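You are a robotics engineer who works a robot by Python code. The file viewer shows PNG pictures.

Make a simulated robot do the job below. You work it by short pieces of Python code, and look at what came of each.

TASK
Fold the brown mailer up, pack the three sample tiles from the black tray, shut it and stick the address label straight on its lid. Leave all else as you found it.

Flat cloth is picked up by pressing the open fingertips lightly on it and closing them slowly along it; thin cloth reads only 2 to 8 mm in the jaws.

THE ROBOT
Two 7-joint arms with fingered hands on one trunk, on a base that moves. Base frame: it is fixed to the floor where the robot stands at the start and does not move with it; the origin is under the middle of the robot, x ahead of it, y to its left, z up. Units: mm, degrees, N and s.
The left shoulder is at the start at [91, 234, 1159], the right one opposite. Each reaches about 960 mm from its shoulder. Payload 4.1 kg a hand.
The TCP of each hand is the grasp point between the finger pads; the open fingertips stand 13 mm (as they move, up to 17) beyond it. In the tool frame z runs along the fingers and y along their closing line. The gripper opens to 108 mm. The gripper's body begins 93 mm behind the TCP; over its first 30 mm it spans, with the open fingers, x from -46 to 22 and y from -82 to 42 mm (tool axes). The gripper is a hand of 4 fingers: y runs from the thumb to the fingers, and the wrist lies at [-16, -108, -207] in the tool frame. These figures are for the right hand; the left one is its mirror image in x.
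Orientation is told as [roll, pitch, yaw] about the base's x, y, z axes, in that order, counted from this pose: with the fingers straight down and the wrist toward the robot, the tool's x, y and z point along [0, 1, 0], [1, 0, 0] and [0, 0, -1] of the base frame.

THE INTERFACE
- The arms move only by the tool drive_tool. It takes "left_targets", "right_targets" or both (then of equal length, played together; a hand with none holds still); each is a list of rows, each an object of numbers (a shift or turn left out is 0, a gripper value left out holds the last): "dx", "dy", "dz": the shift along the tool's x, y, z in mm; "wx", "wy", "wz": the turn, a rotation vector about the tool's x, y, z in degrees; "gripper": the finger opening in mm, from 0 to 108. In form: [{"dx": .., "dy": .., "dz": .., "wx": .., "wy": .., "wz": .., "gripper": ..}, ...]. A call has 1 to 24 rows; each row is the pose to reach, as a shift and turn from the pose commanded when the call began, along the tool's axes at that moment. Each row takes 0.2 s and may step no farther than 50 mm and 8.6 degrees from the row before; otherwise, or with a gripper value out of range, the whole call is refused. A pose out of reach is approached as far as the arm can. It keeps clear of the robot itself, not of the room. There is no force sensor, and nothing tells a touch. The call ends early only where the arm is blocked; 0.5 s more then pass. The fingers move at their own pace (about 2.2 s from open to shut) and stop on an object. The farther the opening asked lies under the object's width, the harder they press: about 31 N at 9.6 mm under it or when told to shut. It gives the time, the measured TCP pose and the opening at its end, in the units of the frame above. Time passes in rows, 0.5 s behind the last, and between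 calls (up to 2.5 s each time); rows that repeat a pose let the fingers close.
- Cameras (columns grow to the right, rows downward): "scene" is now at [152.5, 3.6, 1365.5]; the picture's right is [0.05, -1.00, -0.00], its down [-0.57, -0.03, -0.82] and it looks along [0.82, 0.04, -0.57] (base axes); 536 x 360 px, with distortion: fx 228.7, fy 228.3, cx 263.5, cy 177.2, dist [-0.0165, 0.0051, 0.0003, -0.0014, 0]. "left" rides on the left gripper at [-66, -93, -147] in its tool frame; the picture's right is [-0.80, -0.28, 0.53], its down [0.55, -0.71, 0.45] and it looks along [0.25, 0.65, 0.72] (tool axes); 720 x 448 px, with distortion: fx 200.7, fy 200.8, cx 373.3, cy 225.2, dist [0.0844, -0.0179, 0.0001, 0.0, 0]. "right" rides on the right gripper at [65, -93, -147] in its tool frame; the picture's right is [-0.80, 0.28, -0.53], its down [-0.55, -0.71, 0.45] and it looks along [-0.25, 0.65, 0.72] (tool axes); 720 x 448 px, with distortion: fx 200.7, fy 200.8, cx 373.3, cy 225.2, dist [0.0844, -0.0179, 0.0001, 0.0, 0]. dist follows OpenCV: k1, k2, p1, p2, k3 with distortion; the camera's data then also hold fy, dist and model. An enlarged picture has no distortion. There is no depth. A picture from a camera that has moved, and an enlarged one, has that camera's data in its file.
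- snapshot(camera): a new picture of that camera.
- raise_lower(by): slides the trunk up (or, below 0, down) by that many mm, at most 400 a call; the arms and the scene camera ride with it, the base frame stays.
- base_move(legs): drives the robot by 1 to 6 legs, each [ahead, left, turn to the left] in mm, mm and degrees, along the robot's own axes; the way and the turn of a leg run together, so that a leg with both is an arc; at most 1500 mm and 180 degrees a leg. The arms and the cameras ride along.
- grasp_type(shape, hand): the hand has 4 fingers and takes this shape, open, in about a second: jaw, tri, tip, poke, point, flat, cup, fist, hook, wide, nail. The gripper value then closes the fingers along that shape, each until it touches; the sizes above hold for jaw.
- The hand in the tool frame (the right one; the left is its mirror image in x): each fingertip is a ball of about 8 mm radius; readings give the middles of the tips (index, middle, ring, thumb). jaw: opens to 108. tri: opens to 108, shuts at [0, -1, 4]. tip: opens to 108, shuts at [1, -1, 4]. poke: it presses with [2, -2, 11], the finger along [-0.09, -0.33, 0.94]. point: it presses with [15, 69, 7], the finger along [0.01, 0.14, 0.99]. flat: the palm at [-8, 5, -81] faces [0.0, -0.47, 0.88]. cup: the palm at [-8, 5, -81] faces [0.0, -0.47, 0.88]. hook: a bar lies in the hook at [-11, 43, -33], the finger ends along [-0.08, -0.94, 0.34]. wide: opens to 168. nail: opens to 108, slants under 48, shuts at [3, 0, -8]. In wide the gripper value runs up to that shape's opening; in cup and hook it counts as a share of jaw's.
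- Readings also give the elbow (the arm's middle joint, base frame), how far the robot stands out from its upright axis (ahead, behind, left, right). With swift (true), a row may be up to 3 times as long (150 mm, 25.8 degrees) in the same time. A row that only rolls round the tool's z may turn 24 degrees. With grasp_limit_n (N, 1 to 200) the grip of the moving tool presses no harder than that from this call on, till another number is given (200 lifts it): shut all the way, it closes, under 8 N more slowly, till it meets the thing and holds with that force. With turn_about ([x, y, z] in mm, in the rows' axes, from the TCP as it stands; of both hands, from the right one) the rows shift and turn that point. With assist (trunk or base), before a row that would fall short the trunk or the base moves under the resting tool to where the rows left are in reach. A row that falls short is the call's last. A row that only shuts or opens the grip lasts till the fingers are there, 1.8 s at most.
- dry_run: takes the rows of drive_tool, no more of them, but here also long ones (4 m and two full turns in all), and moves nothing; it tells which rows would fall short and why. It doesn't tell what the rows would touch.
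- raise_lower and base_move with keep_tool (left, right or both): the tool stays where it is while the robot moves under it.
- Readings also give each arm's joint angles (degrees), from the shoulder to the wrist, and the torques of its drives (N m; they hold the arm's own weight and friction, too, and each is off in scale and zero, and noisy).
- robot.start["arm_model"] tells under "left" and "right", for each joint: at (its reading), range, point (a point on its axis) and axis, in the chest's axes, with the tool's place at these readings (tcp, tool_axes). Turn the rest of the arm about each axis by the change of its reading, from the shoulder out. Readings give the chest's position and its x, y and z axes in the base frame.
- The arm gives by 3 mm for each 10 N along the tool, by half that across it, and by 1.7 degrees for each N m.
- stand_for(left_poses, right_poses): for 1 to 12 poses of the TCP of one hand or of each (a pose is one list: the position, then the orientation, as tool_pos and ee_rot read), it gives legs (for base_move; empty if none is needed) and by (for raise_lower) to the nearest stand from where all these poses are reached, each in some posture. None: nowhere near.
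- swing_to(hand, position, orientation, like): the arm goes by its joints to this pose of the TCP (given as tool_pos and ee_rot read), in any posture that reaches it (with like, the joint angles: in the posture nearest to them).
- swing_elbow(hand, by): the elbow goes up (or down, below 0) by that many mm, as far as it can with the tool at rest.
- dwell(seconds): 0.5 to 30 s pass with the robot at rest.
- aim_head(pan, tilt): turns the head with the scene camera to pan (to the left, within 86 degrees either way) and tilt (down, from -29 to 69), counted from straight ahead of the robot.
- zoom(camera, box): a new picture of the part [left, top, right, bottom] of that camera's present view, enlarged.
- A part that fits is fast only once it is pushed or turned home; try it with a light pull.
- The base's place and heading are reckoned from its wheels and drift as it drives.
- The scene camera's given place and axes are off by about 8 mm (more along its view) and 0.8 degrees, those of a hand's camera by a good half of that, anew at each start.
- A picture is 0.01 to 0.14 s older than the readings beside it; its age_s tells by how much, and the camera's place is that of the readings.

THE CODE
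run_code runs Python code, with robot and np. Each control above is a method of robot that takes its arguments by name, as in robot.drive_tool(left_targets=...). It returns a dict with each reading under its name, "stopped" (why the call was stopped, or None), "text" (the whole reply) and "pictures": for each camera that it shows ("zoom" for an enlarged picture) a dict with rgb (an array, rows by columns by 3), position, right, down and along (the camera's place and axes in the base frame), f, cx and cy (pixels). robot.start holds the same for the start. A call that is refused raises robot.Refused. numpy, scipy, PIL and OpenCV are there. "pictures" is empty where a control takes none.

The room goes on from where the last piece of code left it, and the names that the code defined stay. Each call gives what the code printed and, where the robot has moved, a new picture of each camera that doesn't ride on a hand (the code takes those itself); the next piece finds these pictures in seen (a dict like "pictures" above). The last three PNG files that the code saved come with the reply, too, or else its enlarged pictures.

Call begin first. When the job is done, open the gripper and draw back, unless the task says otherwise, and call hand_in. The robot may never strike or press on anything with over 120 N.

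Request:
begin()

```text
The code runs in /workdir/runs/start0.
time: 0.0
left_tool_pos: [602.2, 126.1, 1086.2]
left_ee_rot: [0.1, 0.0, 0.0]
left_width: 107.3
left_shape: jaw
left_fingertips: [[-8.6, 61.5, 4.0], [10.5, 60.9, 3.0], [27.6, 62.4, 0.0], [7.3, -61.9, 1.9]]
left_joint angles: [76.0, 53.8, -49.4, 127.7, 63.0, -102.0, 81.0]
left_joint torques: [22.74, 6.71, 8.06, -1.44, -1.27, -0.04, 0.11]
left_elbow: [407.8, 453.1, 1166.6]
right_tool_pos: [548.4, -259.1, 1085.7]
right_ee_rot: [0.0, 0.0, -0.1]
right_width: 107.8
right_shape: jaw
right_fingertips: [[9.2, 61.1, 4.1], [-9.8, 62.1, 4.1], [-27.8, 62.2, 0.3], [-7.4, -60.6, 2.1]]
right_joint angles: [61.5, 71.5, -25.6, 116.7, -108.0, 97.0, -129.5]
right_joint torques: [18.49, 13.97, 8.93, -0.84, -0.07, -0.65, 0.04]
right_elbow: [312.3, -551.7, 1160.8]
trunk travel left (down, up): [-650.0, 290.0]
robot x, y, heading: [0.4, -1.1, 0.0]
stands out: [684.0, 289.0, 526.0, 633.0]
chest position: [3.8, -0.3, 1143.2]
chest axes: [[1.0, 0.0, -0.0041], [0.0, 1.0, 0.0006], [0.0041, -0.0006, 1.0]]
head pan, tilt: [2.6, 34.5]
at 0 s; pictures: scene
```

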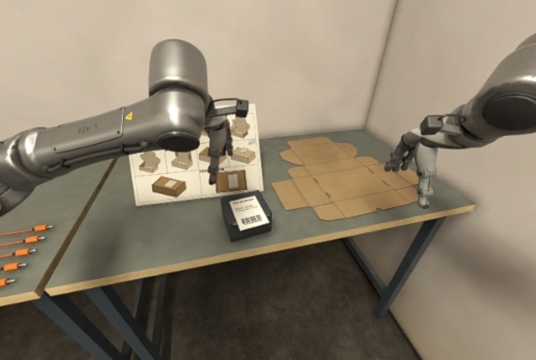

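```python
from PIL import Image
import json
def save(p,name,scale=1):
    im=Image.fromarray(p['rgb'])
    if scale!=1: im=im.resize((int(im.width*scale),int(im.height*scale)),Image.LANCZOS)
    im.save(name)
print(robot.start.keys())
print(json.dumps(robot.start['arm_model']))
for k,v in robot.start['pictures']['scene'].items():
    if k!='rgb': print(k,v)
r=robot.snapshot(camera='left'); save(r['pictures']['left'],'l.png',2)
r=robot.snapshot(camera='right'); save(r['pictures']['right'],'r.png',2)
r=robot.zoom(camera='scene',box=[120,90,280,220]); save(r['pictures']['zoom'],'z.png')
print(r['text'])
```

```text
dict_keys(['stopped', 'text', 'time', 'left_tool_pos', 'left_ee_rot', 'left_width', 'left_shape', 'left_fingertips', 'left_joint angles', 'left_joint torques', 'left_elbow', 'right_tool_pos', 'right_ee_rot', 'right_width', 'right_shape', 'right_fingertips', 'right_joint angles', 'right_joint torques', 'right_elbow', 'trunk travel left (down, up)', 'robot x, y, heading', 'stands out', 'chest position', 'chest axes', 'head pan, tilt', 'pictures', 'arm_model'])
{"left": {"at": [75.96, 53.77, -49.41, 127.7, 62.97, -101.99, 81.03], "range": [[-66.0, 170.0], [-23.0, 147.0], [-147.0, 147.0], [2.0, 144.0], [-164.0, 164.0], [-115.0, 115.0], [-172.0, 172.0]], "point": [[65.3, 166.4, 0.5], [86.4, 235.1, 16.3], [175.9, 307.1, 15.4], [403.4, 451.9, 23.6], [433.8, 351.3, 56.9], [483.8, 144.6, 154.0], [517.2, 144.6, 110.3]], "axis": [[0.0012, -0.9555, -0.2949], [0.2388, -0.2861, 0.928], [-0.7791, -0.6269, 0.0072], [0.1959, -0.2542, -0.9471], [0.0051, 0.9661, -0.2583], [-0.7845, -0.1563, -0.6001], [-0.6076, 0.0005, 0.7942]], "slides": [false, false, false, false, false, false, false], "tcp": [593.5, 128.3, -52.1], "tool_axes": [[0.0001, 1.0, -0.0006], [1.0, 0.0, 0.0073], [0.0073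, -0.0006, -1.0]]}, "right": {"at": [61.55, 71.54, -25.56, 116.72, -108.01, 97.04, -129.51], "range": [[-66.0, 170.0], [-23.0, 147.0], [-147.0, 147.0], [2.0, 144.0], [-164.0, 164.0], [-115.0, 115.0], [-172.0, 172.0]], "point": [[65.3, -165.0, 0.7], [84.4, -235.2, 11.7], [143.3, -333.8, 9.1], [303.9, -550.4, 19.7], [373.8, -487.6, 77.3], [429.7, -274.2, 154.6], [463.1, -274.2, 110.9]], "axis": [[-0.0012, -0.9552, 0.2961], [-0.473, -0.2603, -0.8417], [0.5125, -0.8584, -0.0225], [-0.4425, -0.2865, 0.8498], [0.4268, 0.7661, 0.4805], [-0.6132, 0.6358, -0.4689], [0.6074, -0.0001, -0.7944]], "slides": [false, false, false, false, false, false, false], "tcp": [539.3, -258.1, -51.6], "tool_axes": [[-0.0004, 1.0, -0.0004], [1.0, 0.0004, 0.007], [0.007, -0.0004, -1.0]]}}
position [ 152.5    3.6 1365.5]
right [ 4.610e-02 -9.989e-01 -8.000e-04]
down [-0.5689 -0.0256 -0.822 ]
along [ 0.8211  0.0383 -0.5695]
f 228.7
cx 263.5
cy 177.2
fy 228.3
dist [-0.0165  0.0051  0.0003 -0.0014  0.    ]
model radial
age_s 0.025
2.73 times; it has an f, cx and cy of its own
at 0 s; pictures: l.png, r.png, z.png
```

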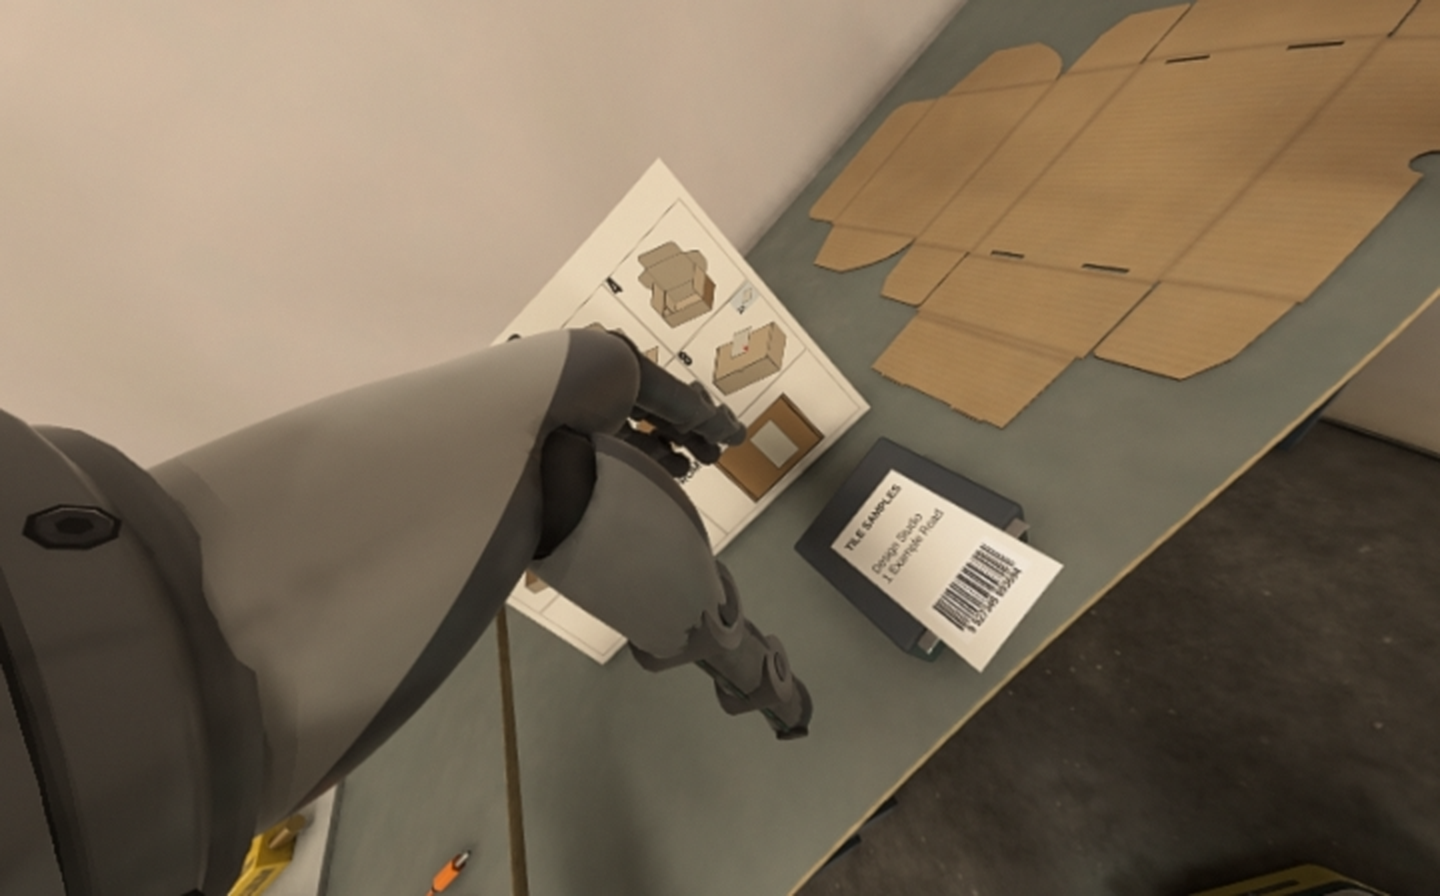

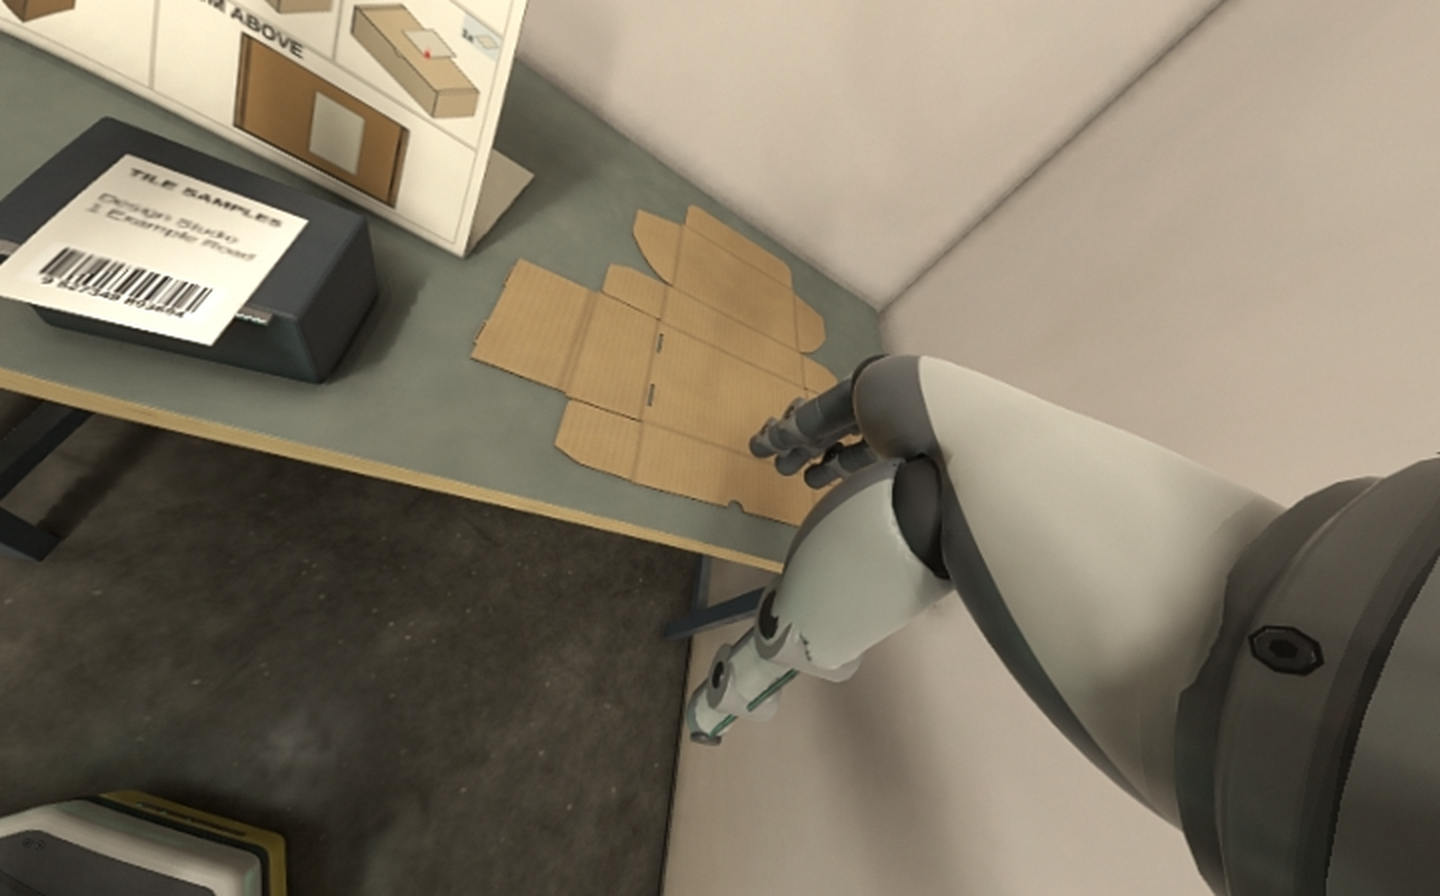

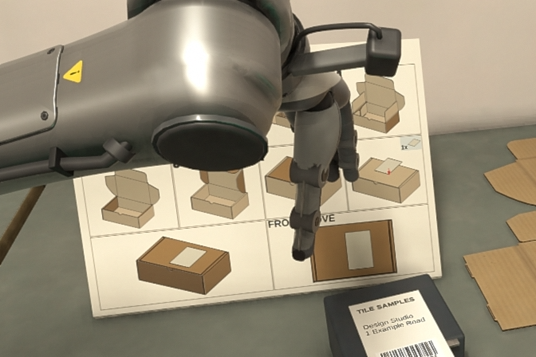

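```python
import cv2, time
from scipy.spatial.transform import Rotation as Rot, Slerp
np.set_printoptions(precision=1,suppress=True,linewidth=160)
R0=np.array([[0,1,0],[1,0,0],[0,0,-1.]]).T
def rpy2R(e): return Rot.from_euler('xyz',e,degrees=True).as_matrix()@R0
def R2rpy(R): return Rot.from_matrix(R@R0.T).as_euler('xyz',degrees=True)
S={'last':robot.start}
CMD={}
def meas(h,r=None):
    r=r or S['last']
    return np.array(r[h+'_tool_pos'],float), rpy2R(r[h+'_ee_rot'])
def sync(h=None):
    for k in ([h] if h else ['left','right']): CMD[k]=meas(k)
sync()
def upd(r):
    if 'left_tool_pos' in r: S['last']=r
    return r
def st(h=None):
    r=S['last']
    for k in ([h] if h else ['left','right']):
        print(k,'pos',np.array(r[k+'_tool_pos']),'rot',np.array(r[k+'_ee_rot']),'w',r[k+'_width'],'| cmd-meas',CMD[k][0]-np.array(r[k+'_tool_pos']),'t',r['time'])
def interp(p0,Ra,p1,Rb,step=40,astep=7,n=None):
    d=np.linalg.norm(p1-p0); rv=Rot.from_matrix(Ra.T@Rb).as_rotvec(); a=np.degrees(np.linalg.norm(rv))
    if n is None: n=max(1,int(np.ceil(max(d/step,a/astep)-1e-6)))
    return [(p0+(p1-p0)*i/n, Ra@Rot.from_rotvec(rv*i/n).as_matrix()) for i in range(1,n+1)]
def rows_of(h,poses):
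    p0,Ra=CMD[h]; rows=[]
    for q in poses:
        d=Ra.T@(q[0]-p0); w=Rot.from_matrix(Ra.T@q[1]).as_rotvec(degrees=True)
        row=dict(dx=float(d[0]),dy=float(d[1]),dz=float(d[2]),wx=float(w[0]),wy=float(w[1]),wz=float(w[2]))
        if len(q)>2 and q[2] is not None: row['gripper']=float(q[2])
        rows.append(row)
    return rows
def play(left=None,right=None,**kw):
    P={k:list(v) for k,v in (('left',left),('right',right)) if v}
    n=max(len(v) for v in P.values())
    for k in P: P[k]+= [P[k][-1]]*(n-len(P[k]))
    for i in range(0,n,24):
        args={k+'_targets':rows_of(k,P[k][i:i+24]) for k in P}
        r=upd(robot.drive_tool(**args,**kw))
        for k in P:
            q=P[k][i:i+24][-1]; CMD[k]=(np.array(q[0],float),q[1])
        if r['stopped']:
            print('STOPPED',r['stopped']); print(r['text'][:600]); 
            for k in P: sync(k)
            return r
    return r
def path(h,p=None,R=None,g=None,step=40,astep=7,n=None,start=None):
    p0,Ra=start[:2] if start else CMD[h]
    p=p0 if p is None else np.array(p,float)
    if R is None: R=Ra
    elif np.shape(R)==(3,): R=rpy2R(R)
    return [(a,b,g) for a,b in interp(p0,Ra,p,R,step,astep,n)]
def go(h,p=None,R=None,g=None,step=40,astep=7,n=None,**kw):
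    return play(**{h:path(h,p,R,g,step,astep,n)},**kw)
def snap(c,name=None,scale=2):
    p=robot.snapshot(camera=c)['pictures'][c]
    if name: save(p,name,scale)
    return p
def zoom(c,box,name=None,scale=2):
    p=robot.zoom(camera=c,box=[float(b) for b in box])['pictures']['zoom']
    if name: save(p,name,scale)
    return p
def K_of(p):
    return np.array([[p['f'],0,p['cx']],[0,p.get('fy',p['f']),p['cy']],[0,0,1.]]), np.array(p.get('dist',np.zeros(5)),float)
def Rc(p): return np.array([p['right'],p['down'],p['along']],float).T
def ray(p,u,v):
    K,D=K_of(p)
    x=cv2.undistortPointsIter(np.array([[[u,v]]],float),K,D,None,None,(3,100,1e-9))[0,0]
    d=Rc(p)@np.array([x[0],x[1],1]); return np.array(p['position'],float), d/np.linalg.norm(d)
def onz(p,u,v,z):
    o,d=ray(p,u,v); return o+d*(z-o[2])/d[2]
def proj(p,X):
    K,D=K_of(p); X=np.atleast_2d(np.array(X,float))
    Y=(X-np.array(p['position']))@Rc(p)
    return cv2.projectPoints(Y,np.zeros(3),np.zeros(3),K,D)[0][:,0]
def tri(obs):
    A=np.zeros((3,3));b=np.zeros(3);L=[]
    for p,u,v in obs:
        o,d=ray(p,u,v);M=np.eye(3)-np.outer(d,d);A+=M;b+=M@o;L.append((o,M))
    X=np.linalg.solve(A,b)
    return X,np.array([np.linalg.norm(M@(X-o)) for o,M in L])
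L0=snap('left');Rr0=snap('right');S0=snap('scene')
r=play(left=path('left',[480,380,1120]),right=path('right',[430,-330,1120]))
st()
zoom('scene',[120,90,280,215],'z.png',2.5)
```

```text
left pos [ 475.8  384.4 1119.7] rot [0.1 0.  0. ] w 107.3 | cmd-meas [ 4.2 -4.4  0.3] t 2.8
right pos [ 428.8 -328.2 1120.1] rot [ 0.   0.  -0.1] w 107.8 | cmd-meas [ 1.2 -1.8 -0.1] t 2.8
at 3 s; pictures: scene, z.png
```

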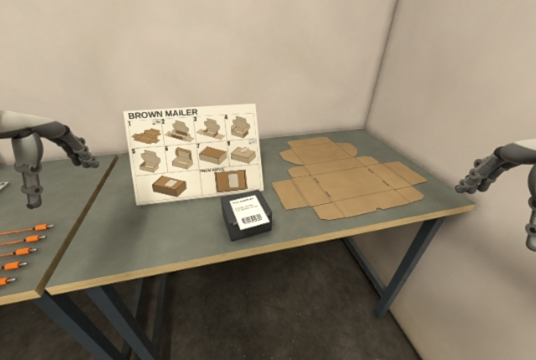

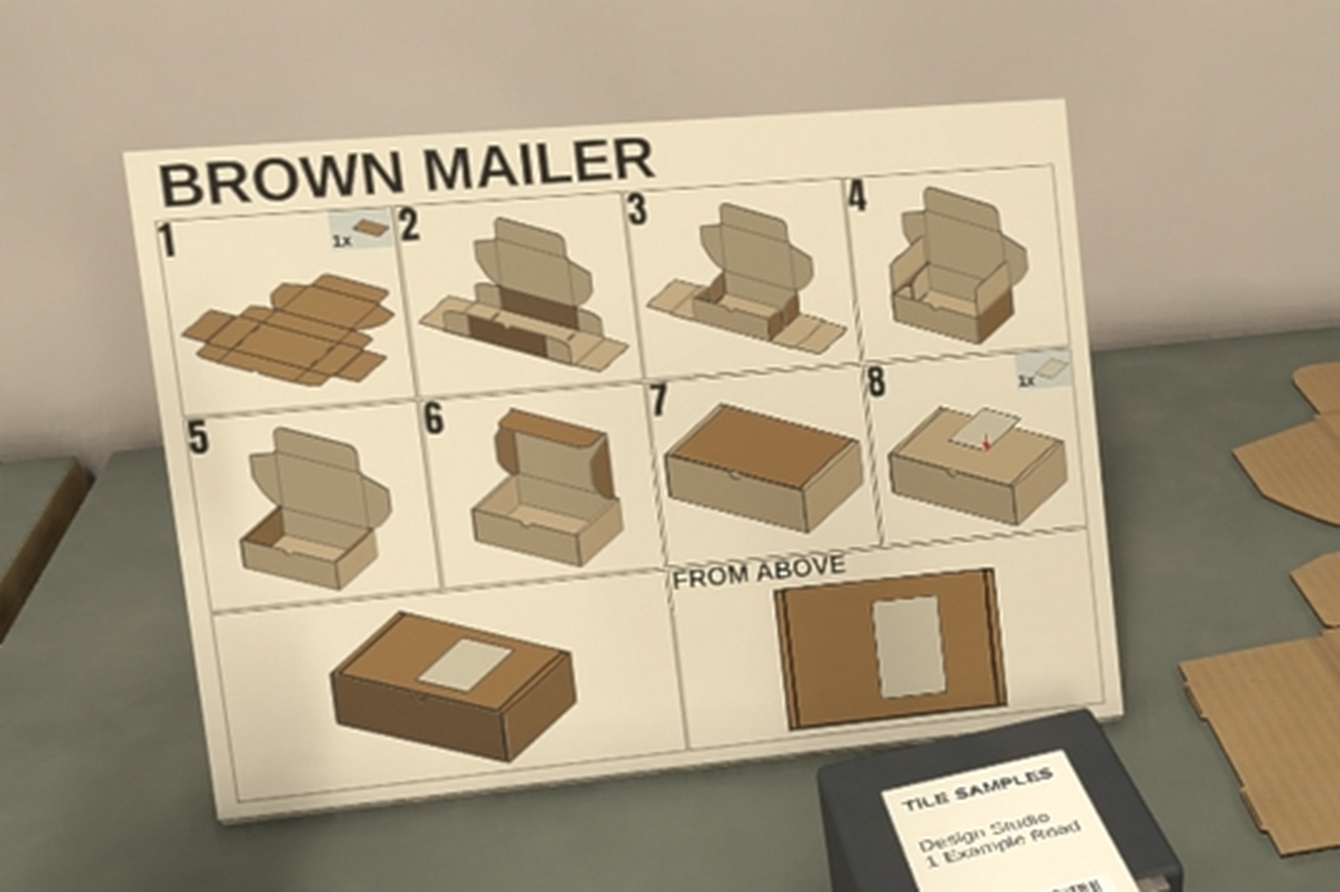

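```python
zoom('scene',[124,112,196,160],'z1.png',2.5)
zoom('scene',[190,108,262,156],'z2.png',2.5)
zoom('scene',[190,140,266,196],'z3.png',2.5)
```

```text
at 3 s; pictures: z1.png, z2.png, z3.png
```

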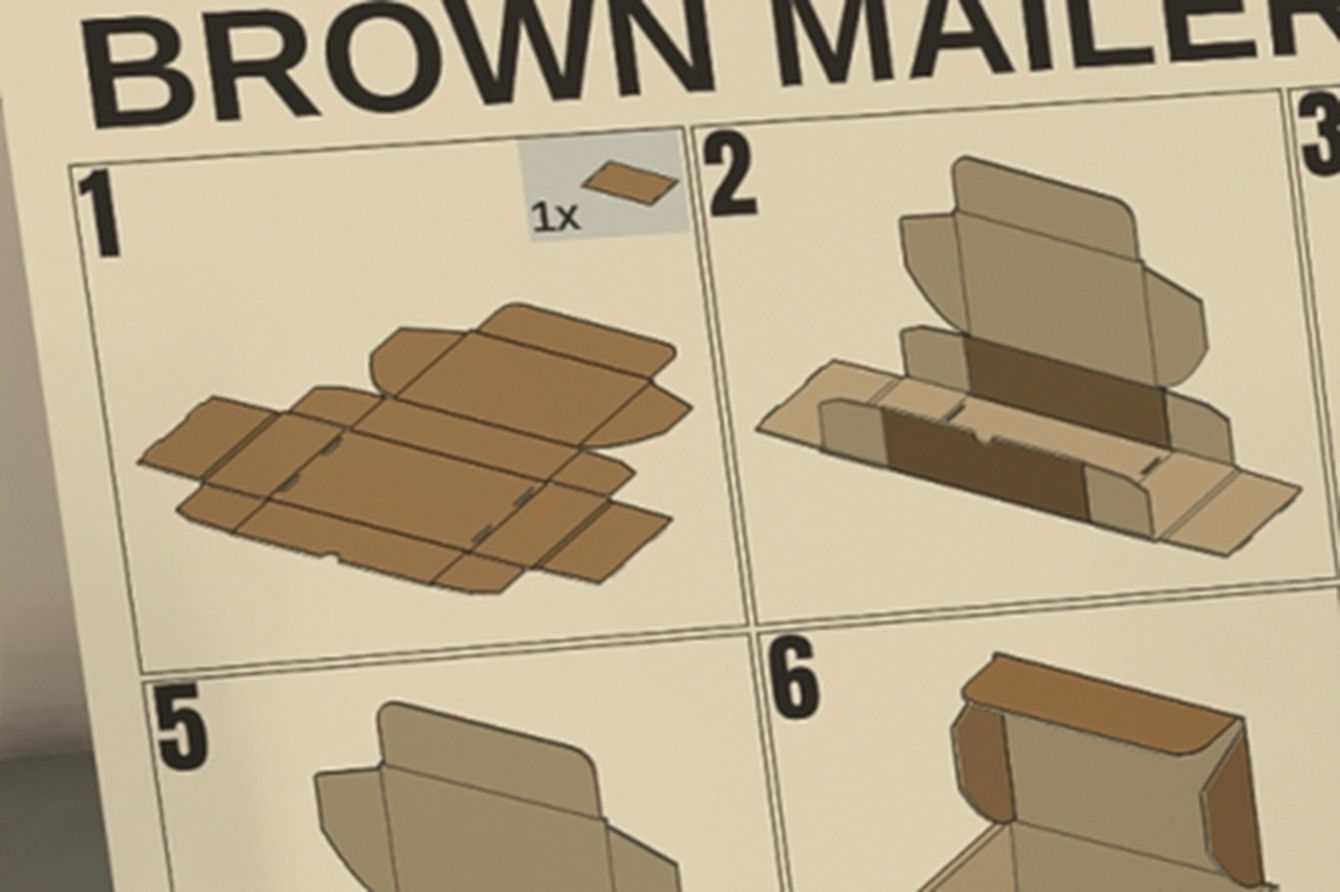

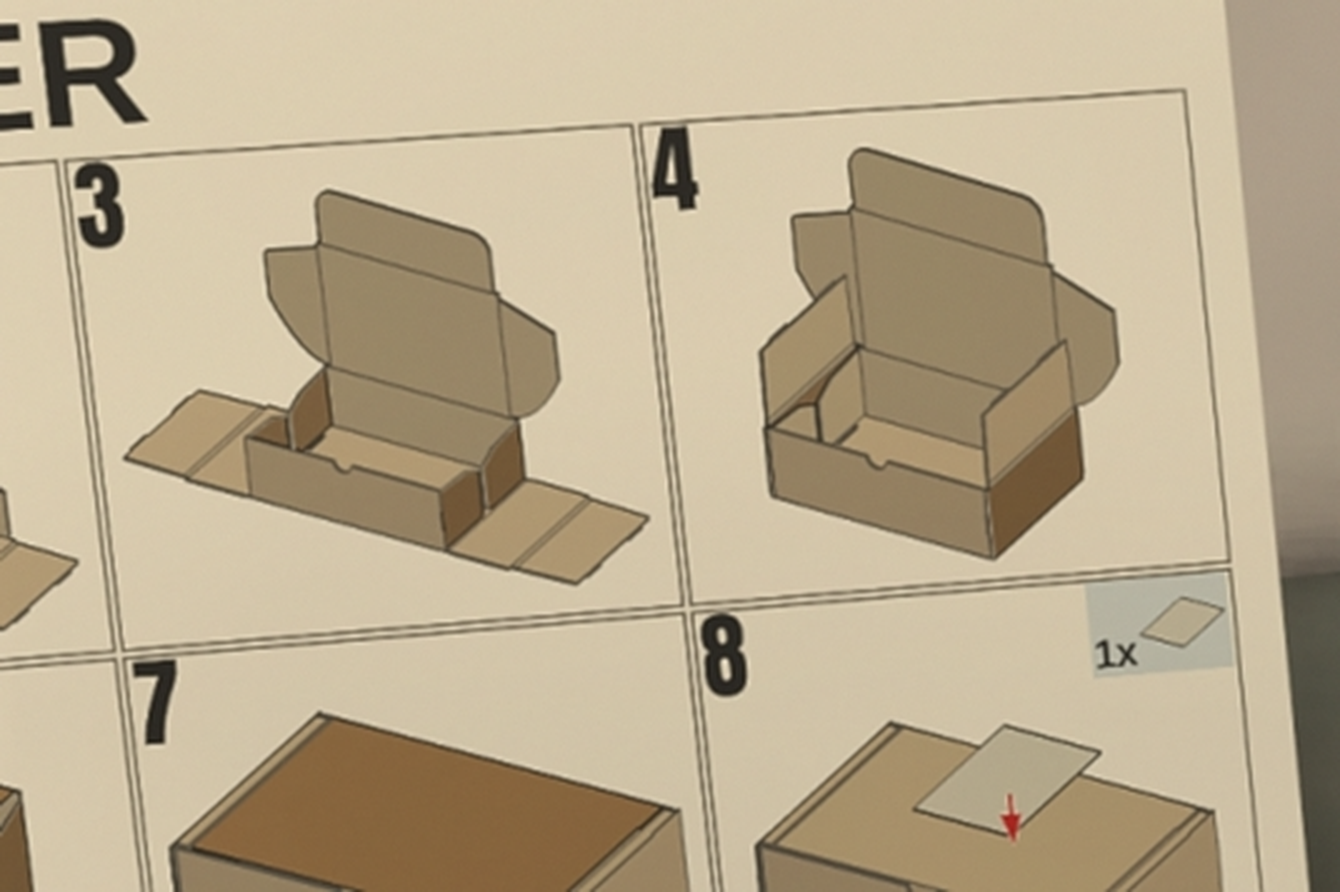

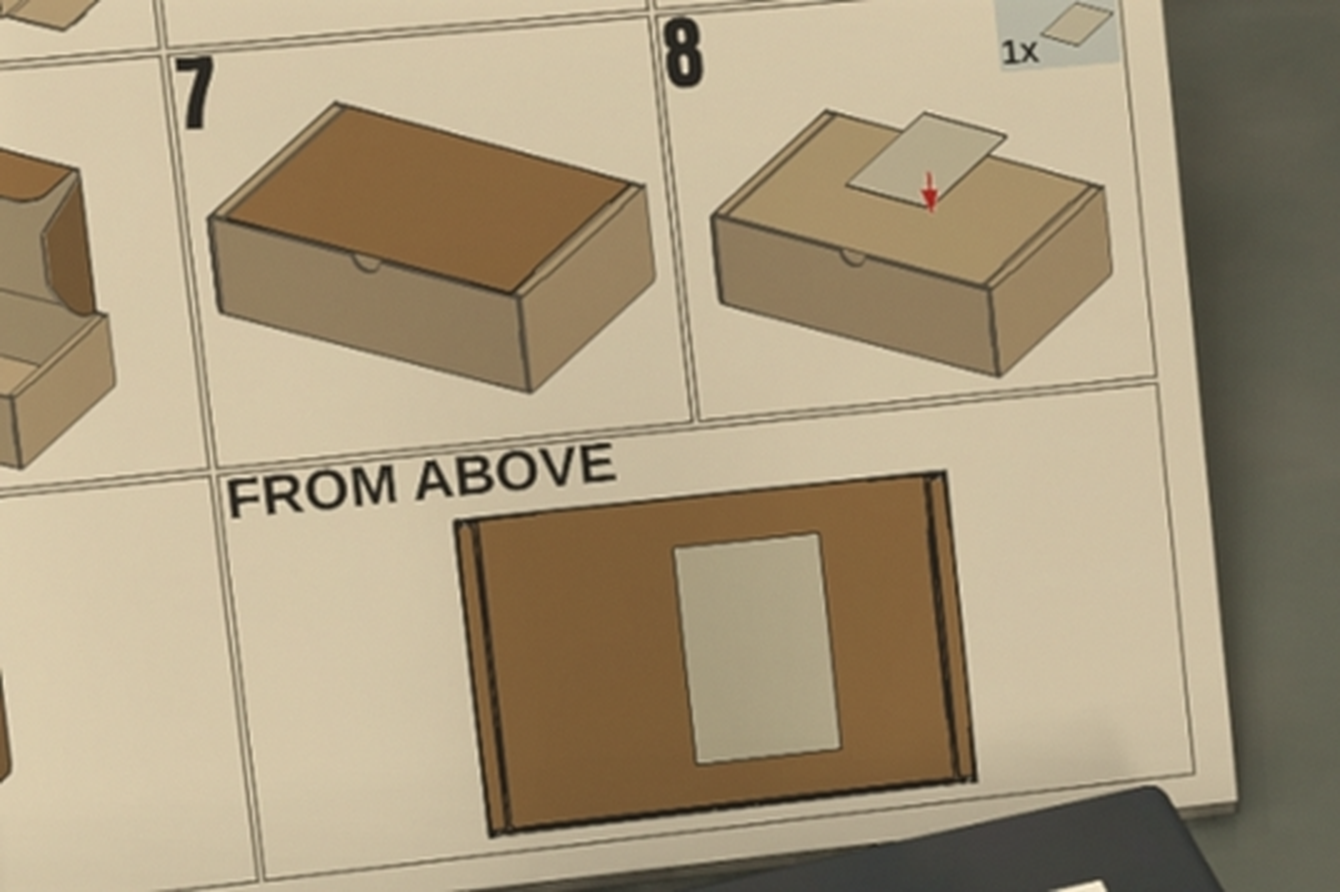

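```python
r=upd(robot.aim_head(pan=50,tilt=30)); snap('scene','a.png',2.5)
r=upd(robot.aim_head(pan=86,tilt=30)); snap('scene','b.png',2.5)
r=upd(robot.aim_head(pan=-70,tilt=35)); snap('scene','c.png',2)
r=upd(robot.aim_head(pan=0,tilt=35))
```

```text
at 10 s; pictures: scene, a.png, b.png, c.png
```

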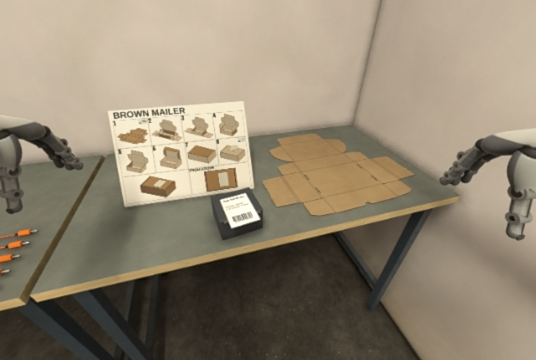

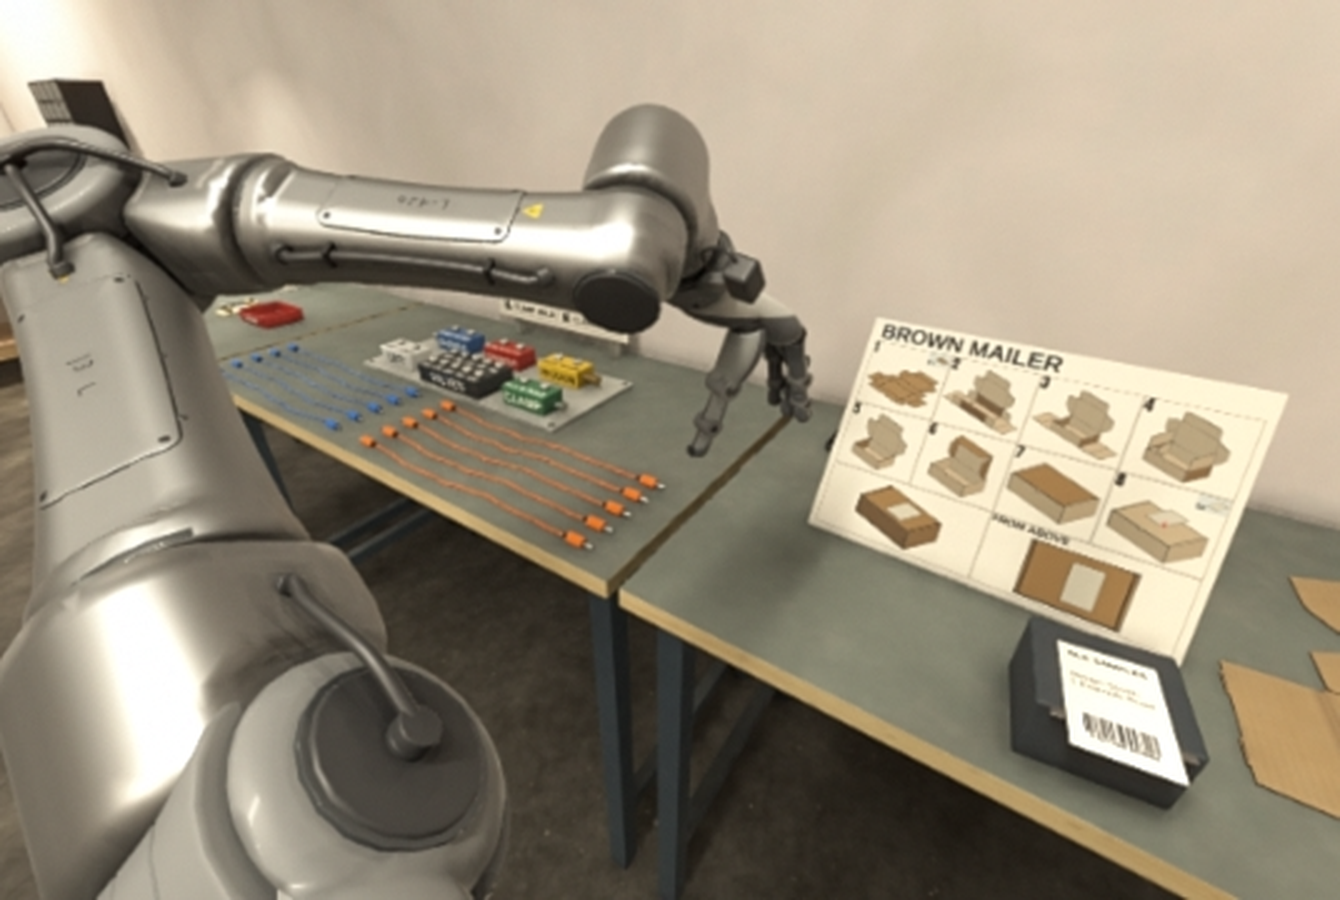

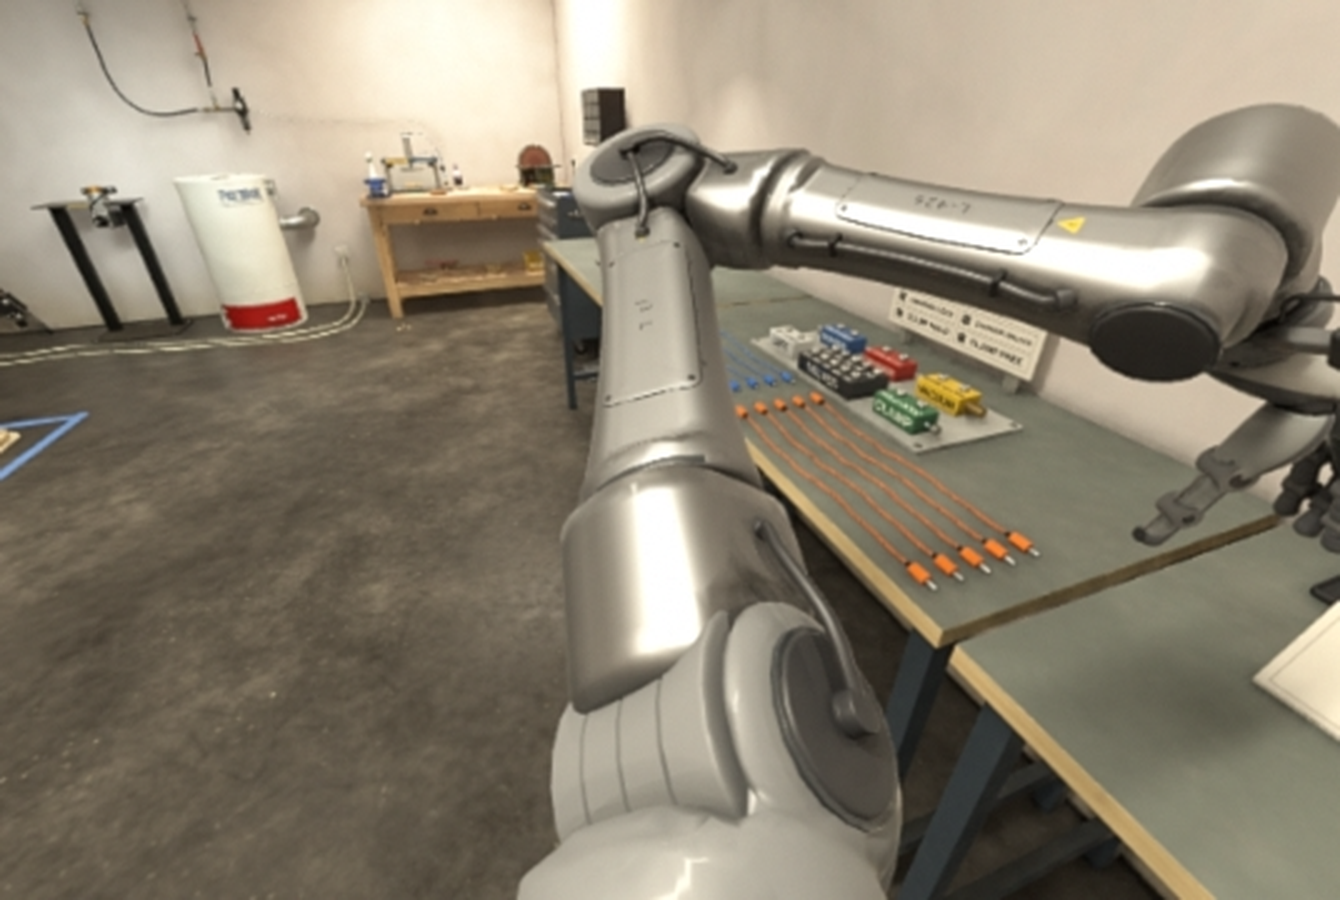

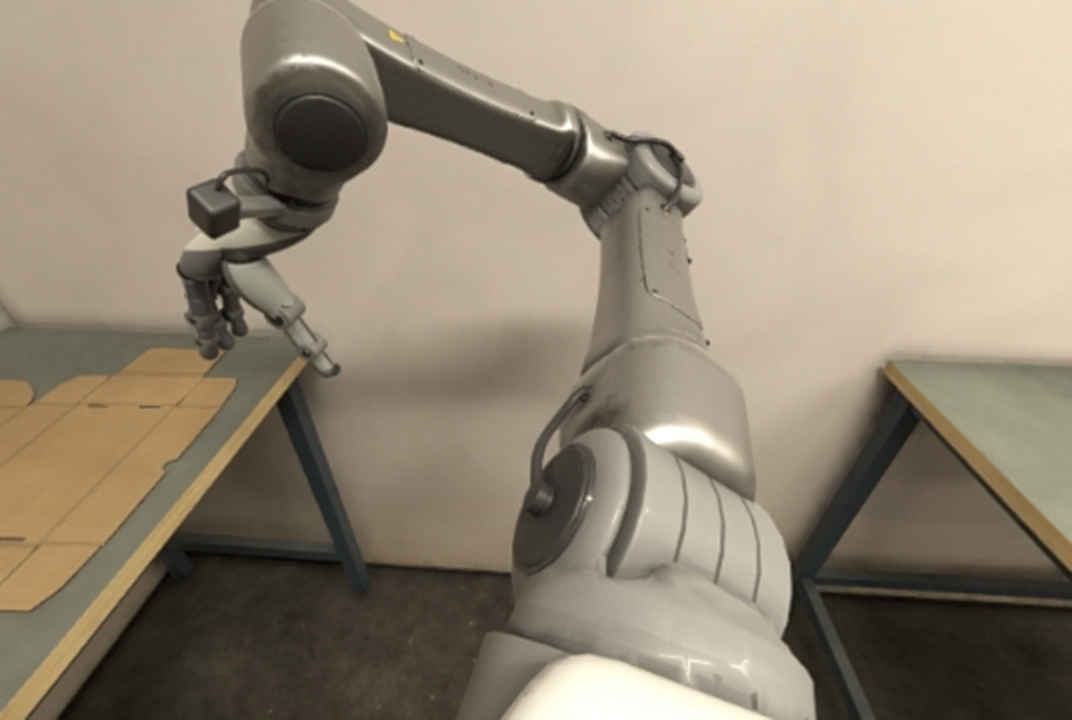

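```python
def o2(p,u,v,s=2): return (p,(u+.5)/s-.5,(v+.5)/s-.5)
for nm,a,b,c in [('LflapB',(874,369),(519,259),(272,183)),('LflapF',(1002,427),(471,356),(285,210)),('earF',(1181,379),(555,445),(320,219)),('wing',(814,264),(637,210),(279,153)),('labelTL',(893,469),(307,221),(254,195)),('board',(870,407),(465,257),(264,190))]:
    print(nm,tri([o2(L0,*a),o2(Rr0,*b)]),tri([o2(L0,*a),o2(Rr0,*b),(S0,*c)]))
```

```text
LflapB (array([834.3,   9.8, 863.5]), array([2., 2.])) (array([830.8,   7.3, 868.3]), array([3.2, 3. , 3.6]))
LflapF (array([695.7, -37.8, 861.7]), array([2.2, 2.2])) (array([695.1, -38.5, 863.1]), array([2.2, 2.5, 1.3]))
earF (array([ 660.1, -141.7,  861.3]), array([1.8, 1.8])) (array([ 659.5, -142.8,  862.9]), array([2.2, 2.4, 2.7]))
wing (array([1065.6,  -18.9,  866. ]), array([4.5, 4.5])) (array([1061.8,  -20.8,  868.8]), array([4.7, 5. , 3.2]))
labelTL (array([673.8,  57.3, 934. ]), array([2.6, 2.6])) (array([672.7,  56.2, 937.5]), array([1.9, 3.8, 2.1]))
board (array([793.2,  37.9, 861.7]), array([2.3, 2.3])) (array([789.7,  34.9, 866.9]), array([3.5, 3.2, 3.5]))
at 10 s; pictures: none, as the robot has not moved
```

```python
def ortho(p,z,xr,yr,res=1.0,frame=None,grid=50):
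    # picture up = +x, left = +y ; frame=(origin(2),yaw)
    xs=np.arange(xr[1],xr[0],-res); ys=np.arange(yr[1],yr[0],-res)
    X,Y=np.meshgrid(xs,ys,indexing='ij')
    P=np.stack([X.ravel(),Y.ravel(),np.full(X.size,z)],1).astype(float)
    if frame is not None:
        c,s=np.cos(np.radians(frame[1])),np.sin(np.radians(frame[1]))
        P[:,:2]=P[:,:2]@np.array([[c,s],[-s,c]])+np.array(frame[0])[:2]
    K,D=K_of(p); C=(P-np.array(p['position']))@Rc(p)
    x=C[:,0]/C[:,2];y=C[:,1]/C[:,2];r2=x*x+y*y
    k=1+D[0]*r2+D[1]*r2*r2
    u=K[0,0]*(x*k+2*D[2]*x*y+D[3]*(r2+2*x*x))+K[0,2]; v=K[1,1]*(y*k+D[2]*(r2+2*y*y)+2*D[3]*x*y)+K[1,2]
    bad=(C[:,2]<1)|(r2>4.5); u[bad]=-1;v[bad]=-1
    im=cv2.remap(p['rgb'],u.reshape(X.shape).astype('f'),v.reshape(X.shape).astype('f'),cv2.INTER_CUBIC)
    if grid:
        ov=im.copy()
        for gx in np.arange(np.ceil(xr[0]/grid)*grid,xr[1],grid):
            r_=int(round((xr[1]-gx)/res)); cv2.line(ov,(0,r_),(im.shape[1],r_),(0,255,255),1); cv2.putText(im,str(int(gx)),(2,r_-2),0,0.45,(255,255,0),1)
        for gy in np.arange(np.ceil(yr[0]/grid)*grid,yr[1],grid):
            c_=int(round((yr[1]-gy)/res)); cv2.line(ov,(c_,0),(c_,im.shape[0]),(0,255,255),1); cv2.putText(im,str(int(gy)),(c_+2,12),0,0.45,(255,255,0),1)
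        im=cv2.addWeighted(im,0.75,ov,0.25,0)
    return im
def sv(im,name): Image.fromarray(im).save(name)
S1=snap('scene')
sv(ortho(S1,862,(250,1450),(-850,700),1.2,grid=100),'o.png')
```

```text
at 10 s; pictures: o.png
```

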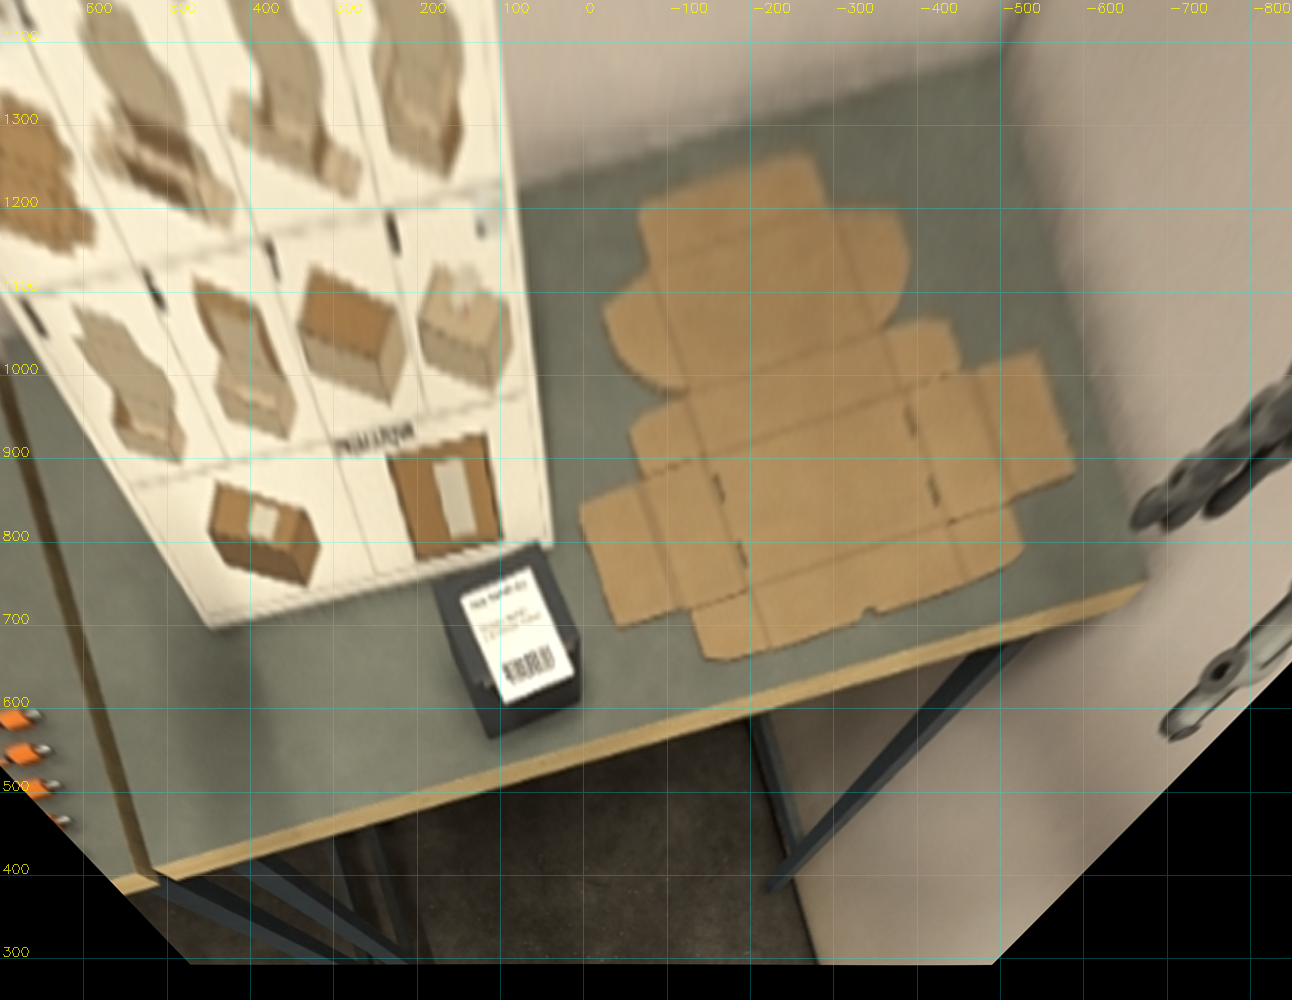

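```python
r=upd(robot.raise_lower(by=280)); sync(); print(r['text'])
S2=snap('scene','a.png',2.5)
L2=snap('left','l.png');R2=snap('right','r.png')
```

```text
time: 14.4
left_tool_pos: [476.9, 383.1, 1397.8]
left_ee_rot: [0.1, 0.0, 0.0]
left_width: 107.3
left_shape: jaw
left_fingertips: [[-8.6, 61.5, 4.0], [9.8, 61.8, 3.9], [27.6, 62.4, 0.0], [7.3, -61.9, 1.9]]
left_joint angles: [48.6, 114.6, -29.6, 140.5, 89.6, -62.2, 56.3]
left_joint torques: [10.09, 11.88, 7.49, -5.69, -1.11, 0.1, 0.09]
left_elbow: [79.3, 588.7, 1585.6]
right_tool_pos: [428.8, -330.4, 1399.9]
right_ee_rot: [0.1, 0.0, -0.1]
right_width: 107.8
right_shape: jaw
right_fingertips: [[9.2, 61.1, 4.1], [-9.8, 62.1, 4.1], [-27.8, 62.2, 0.3], [-7.4, -60.6, 2.1]]
right_joint angles: [34.0, 95.7, 3.3, 127.2, -88.7, 87.9, -133.1]
right_joint torques: [9.84, 20.3, 7.99, -2.83, 0.07, -0.62, 0.08]
right_elbow: [152.5, -610.4, 1498.3]
trunk travel left (down, up): [-930.0, 10.0]
robot x, y, heading: [0.4, -1.1, 0.0]
stands out: [559.0, 289.0, 673.0, 683.0]
chest position: [3.9, 0.3, 1423.8]
chest axes: [[1.0, 0.0, -0.0024], [0.0, 1.0, 0.0], [0.0024, 0.0, 1.0]]
head pan, tilt: [0.1, 35.0]
at 14 s; pictures: scene, a.png, l.png, r.png
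```

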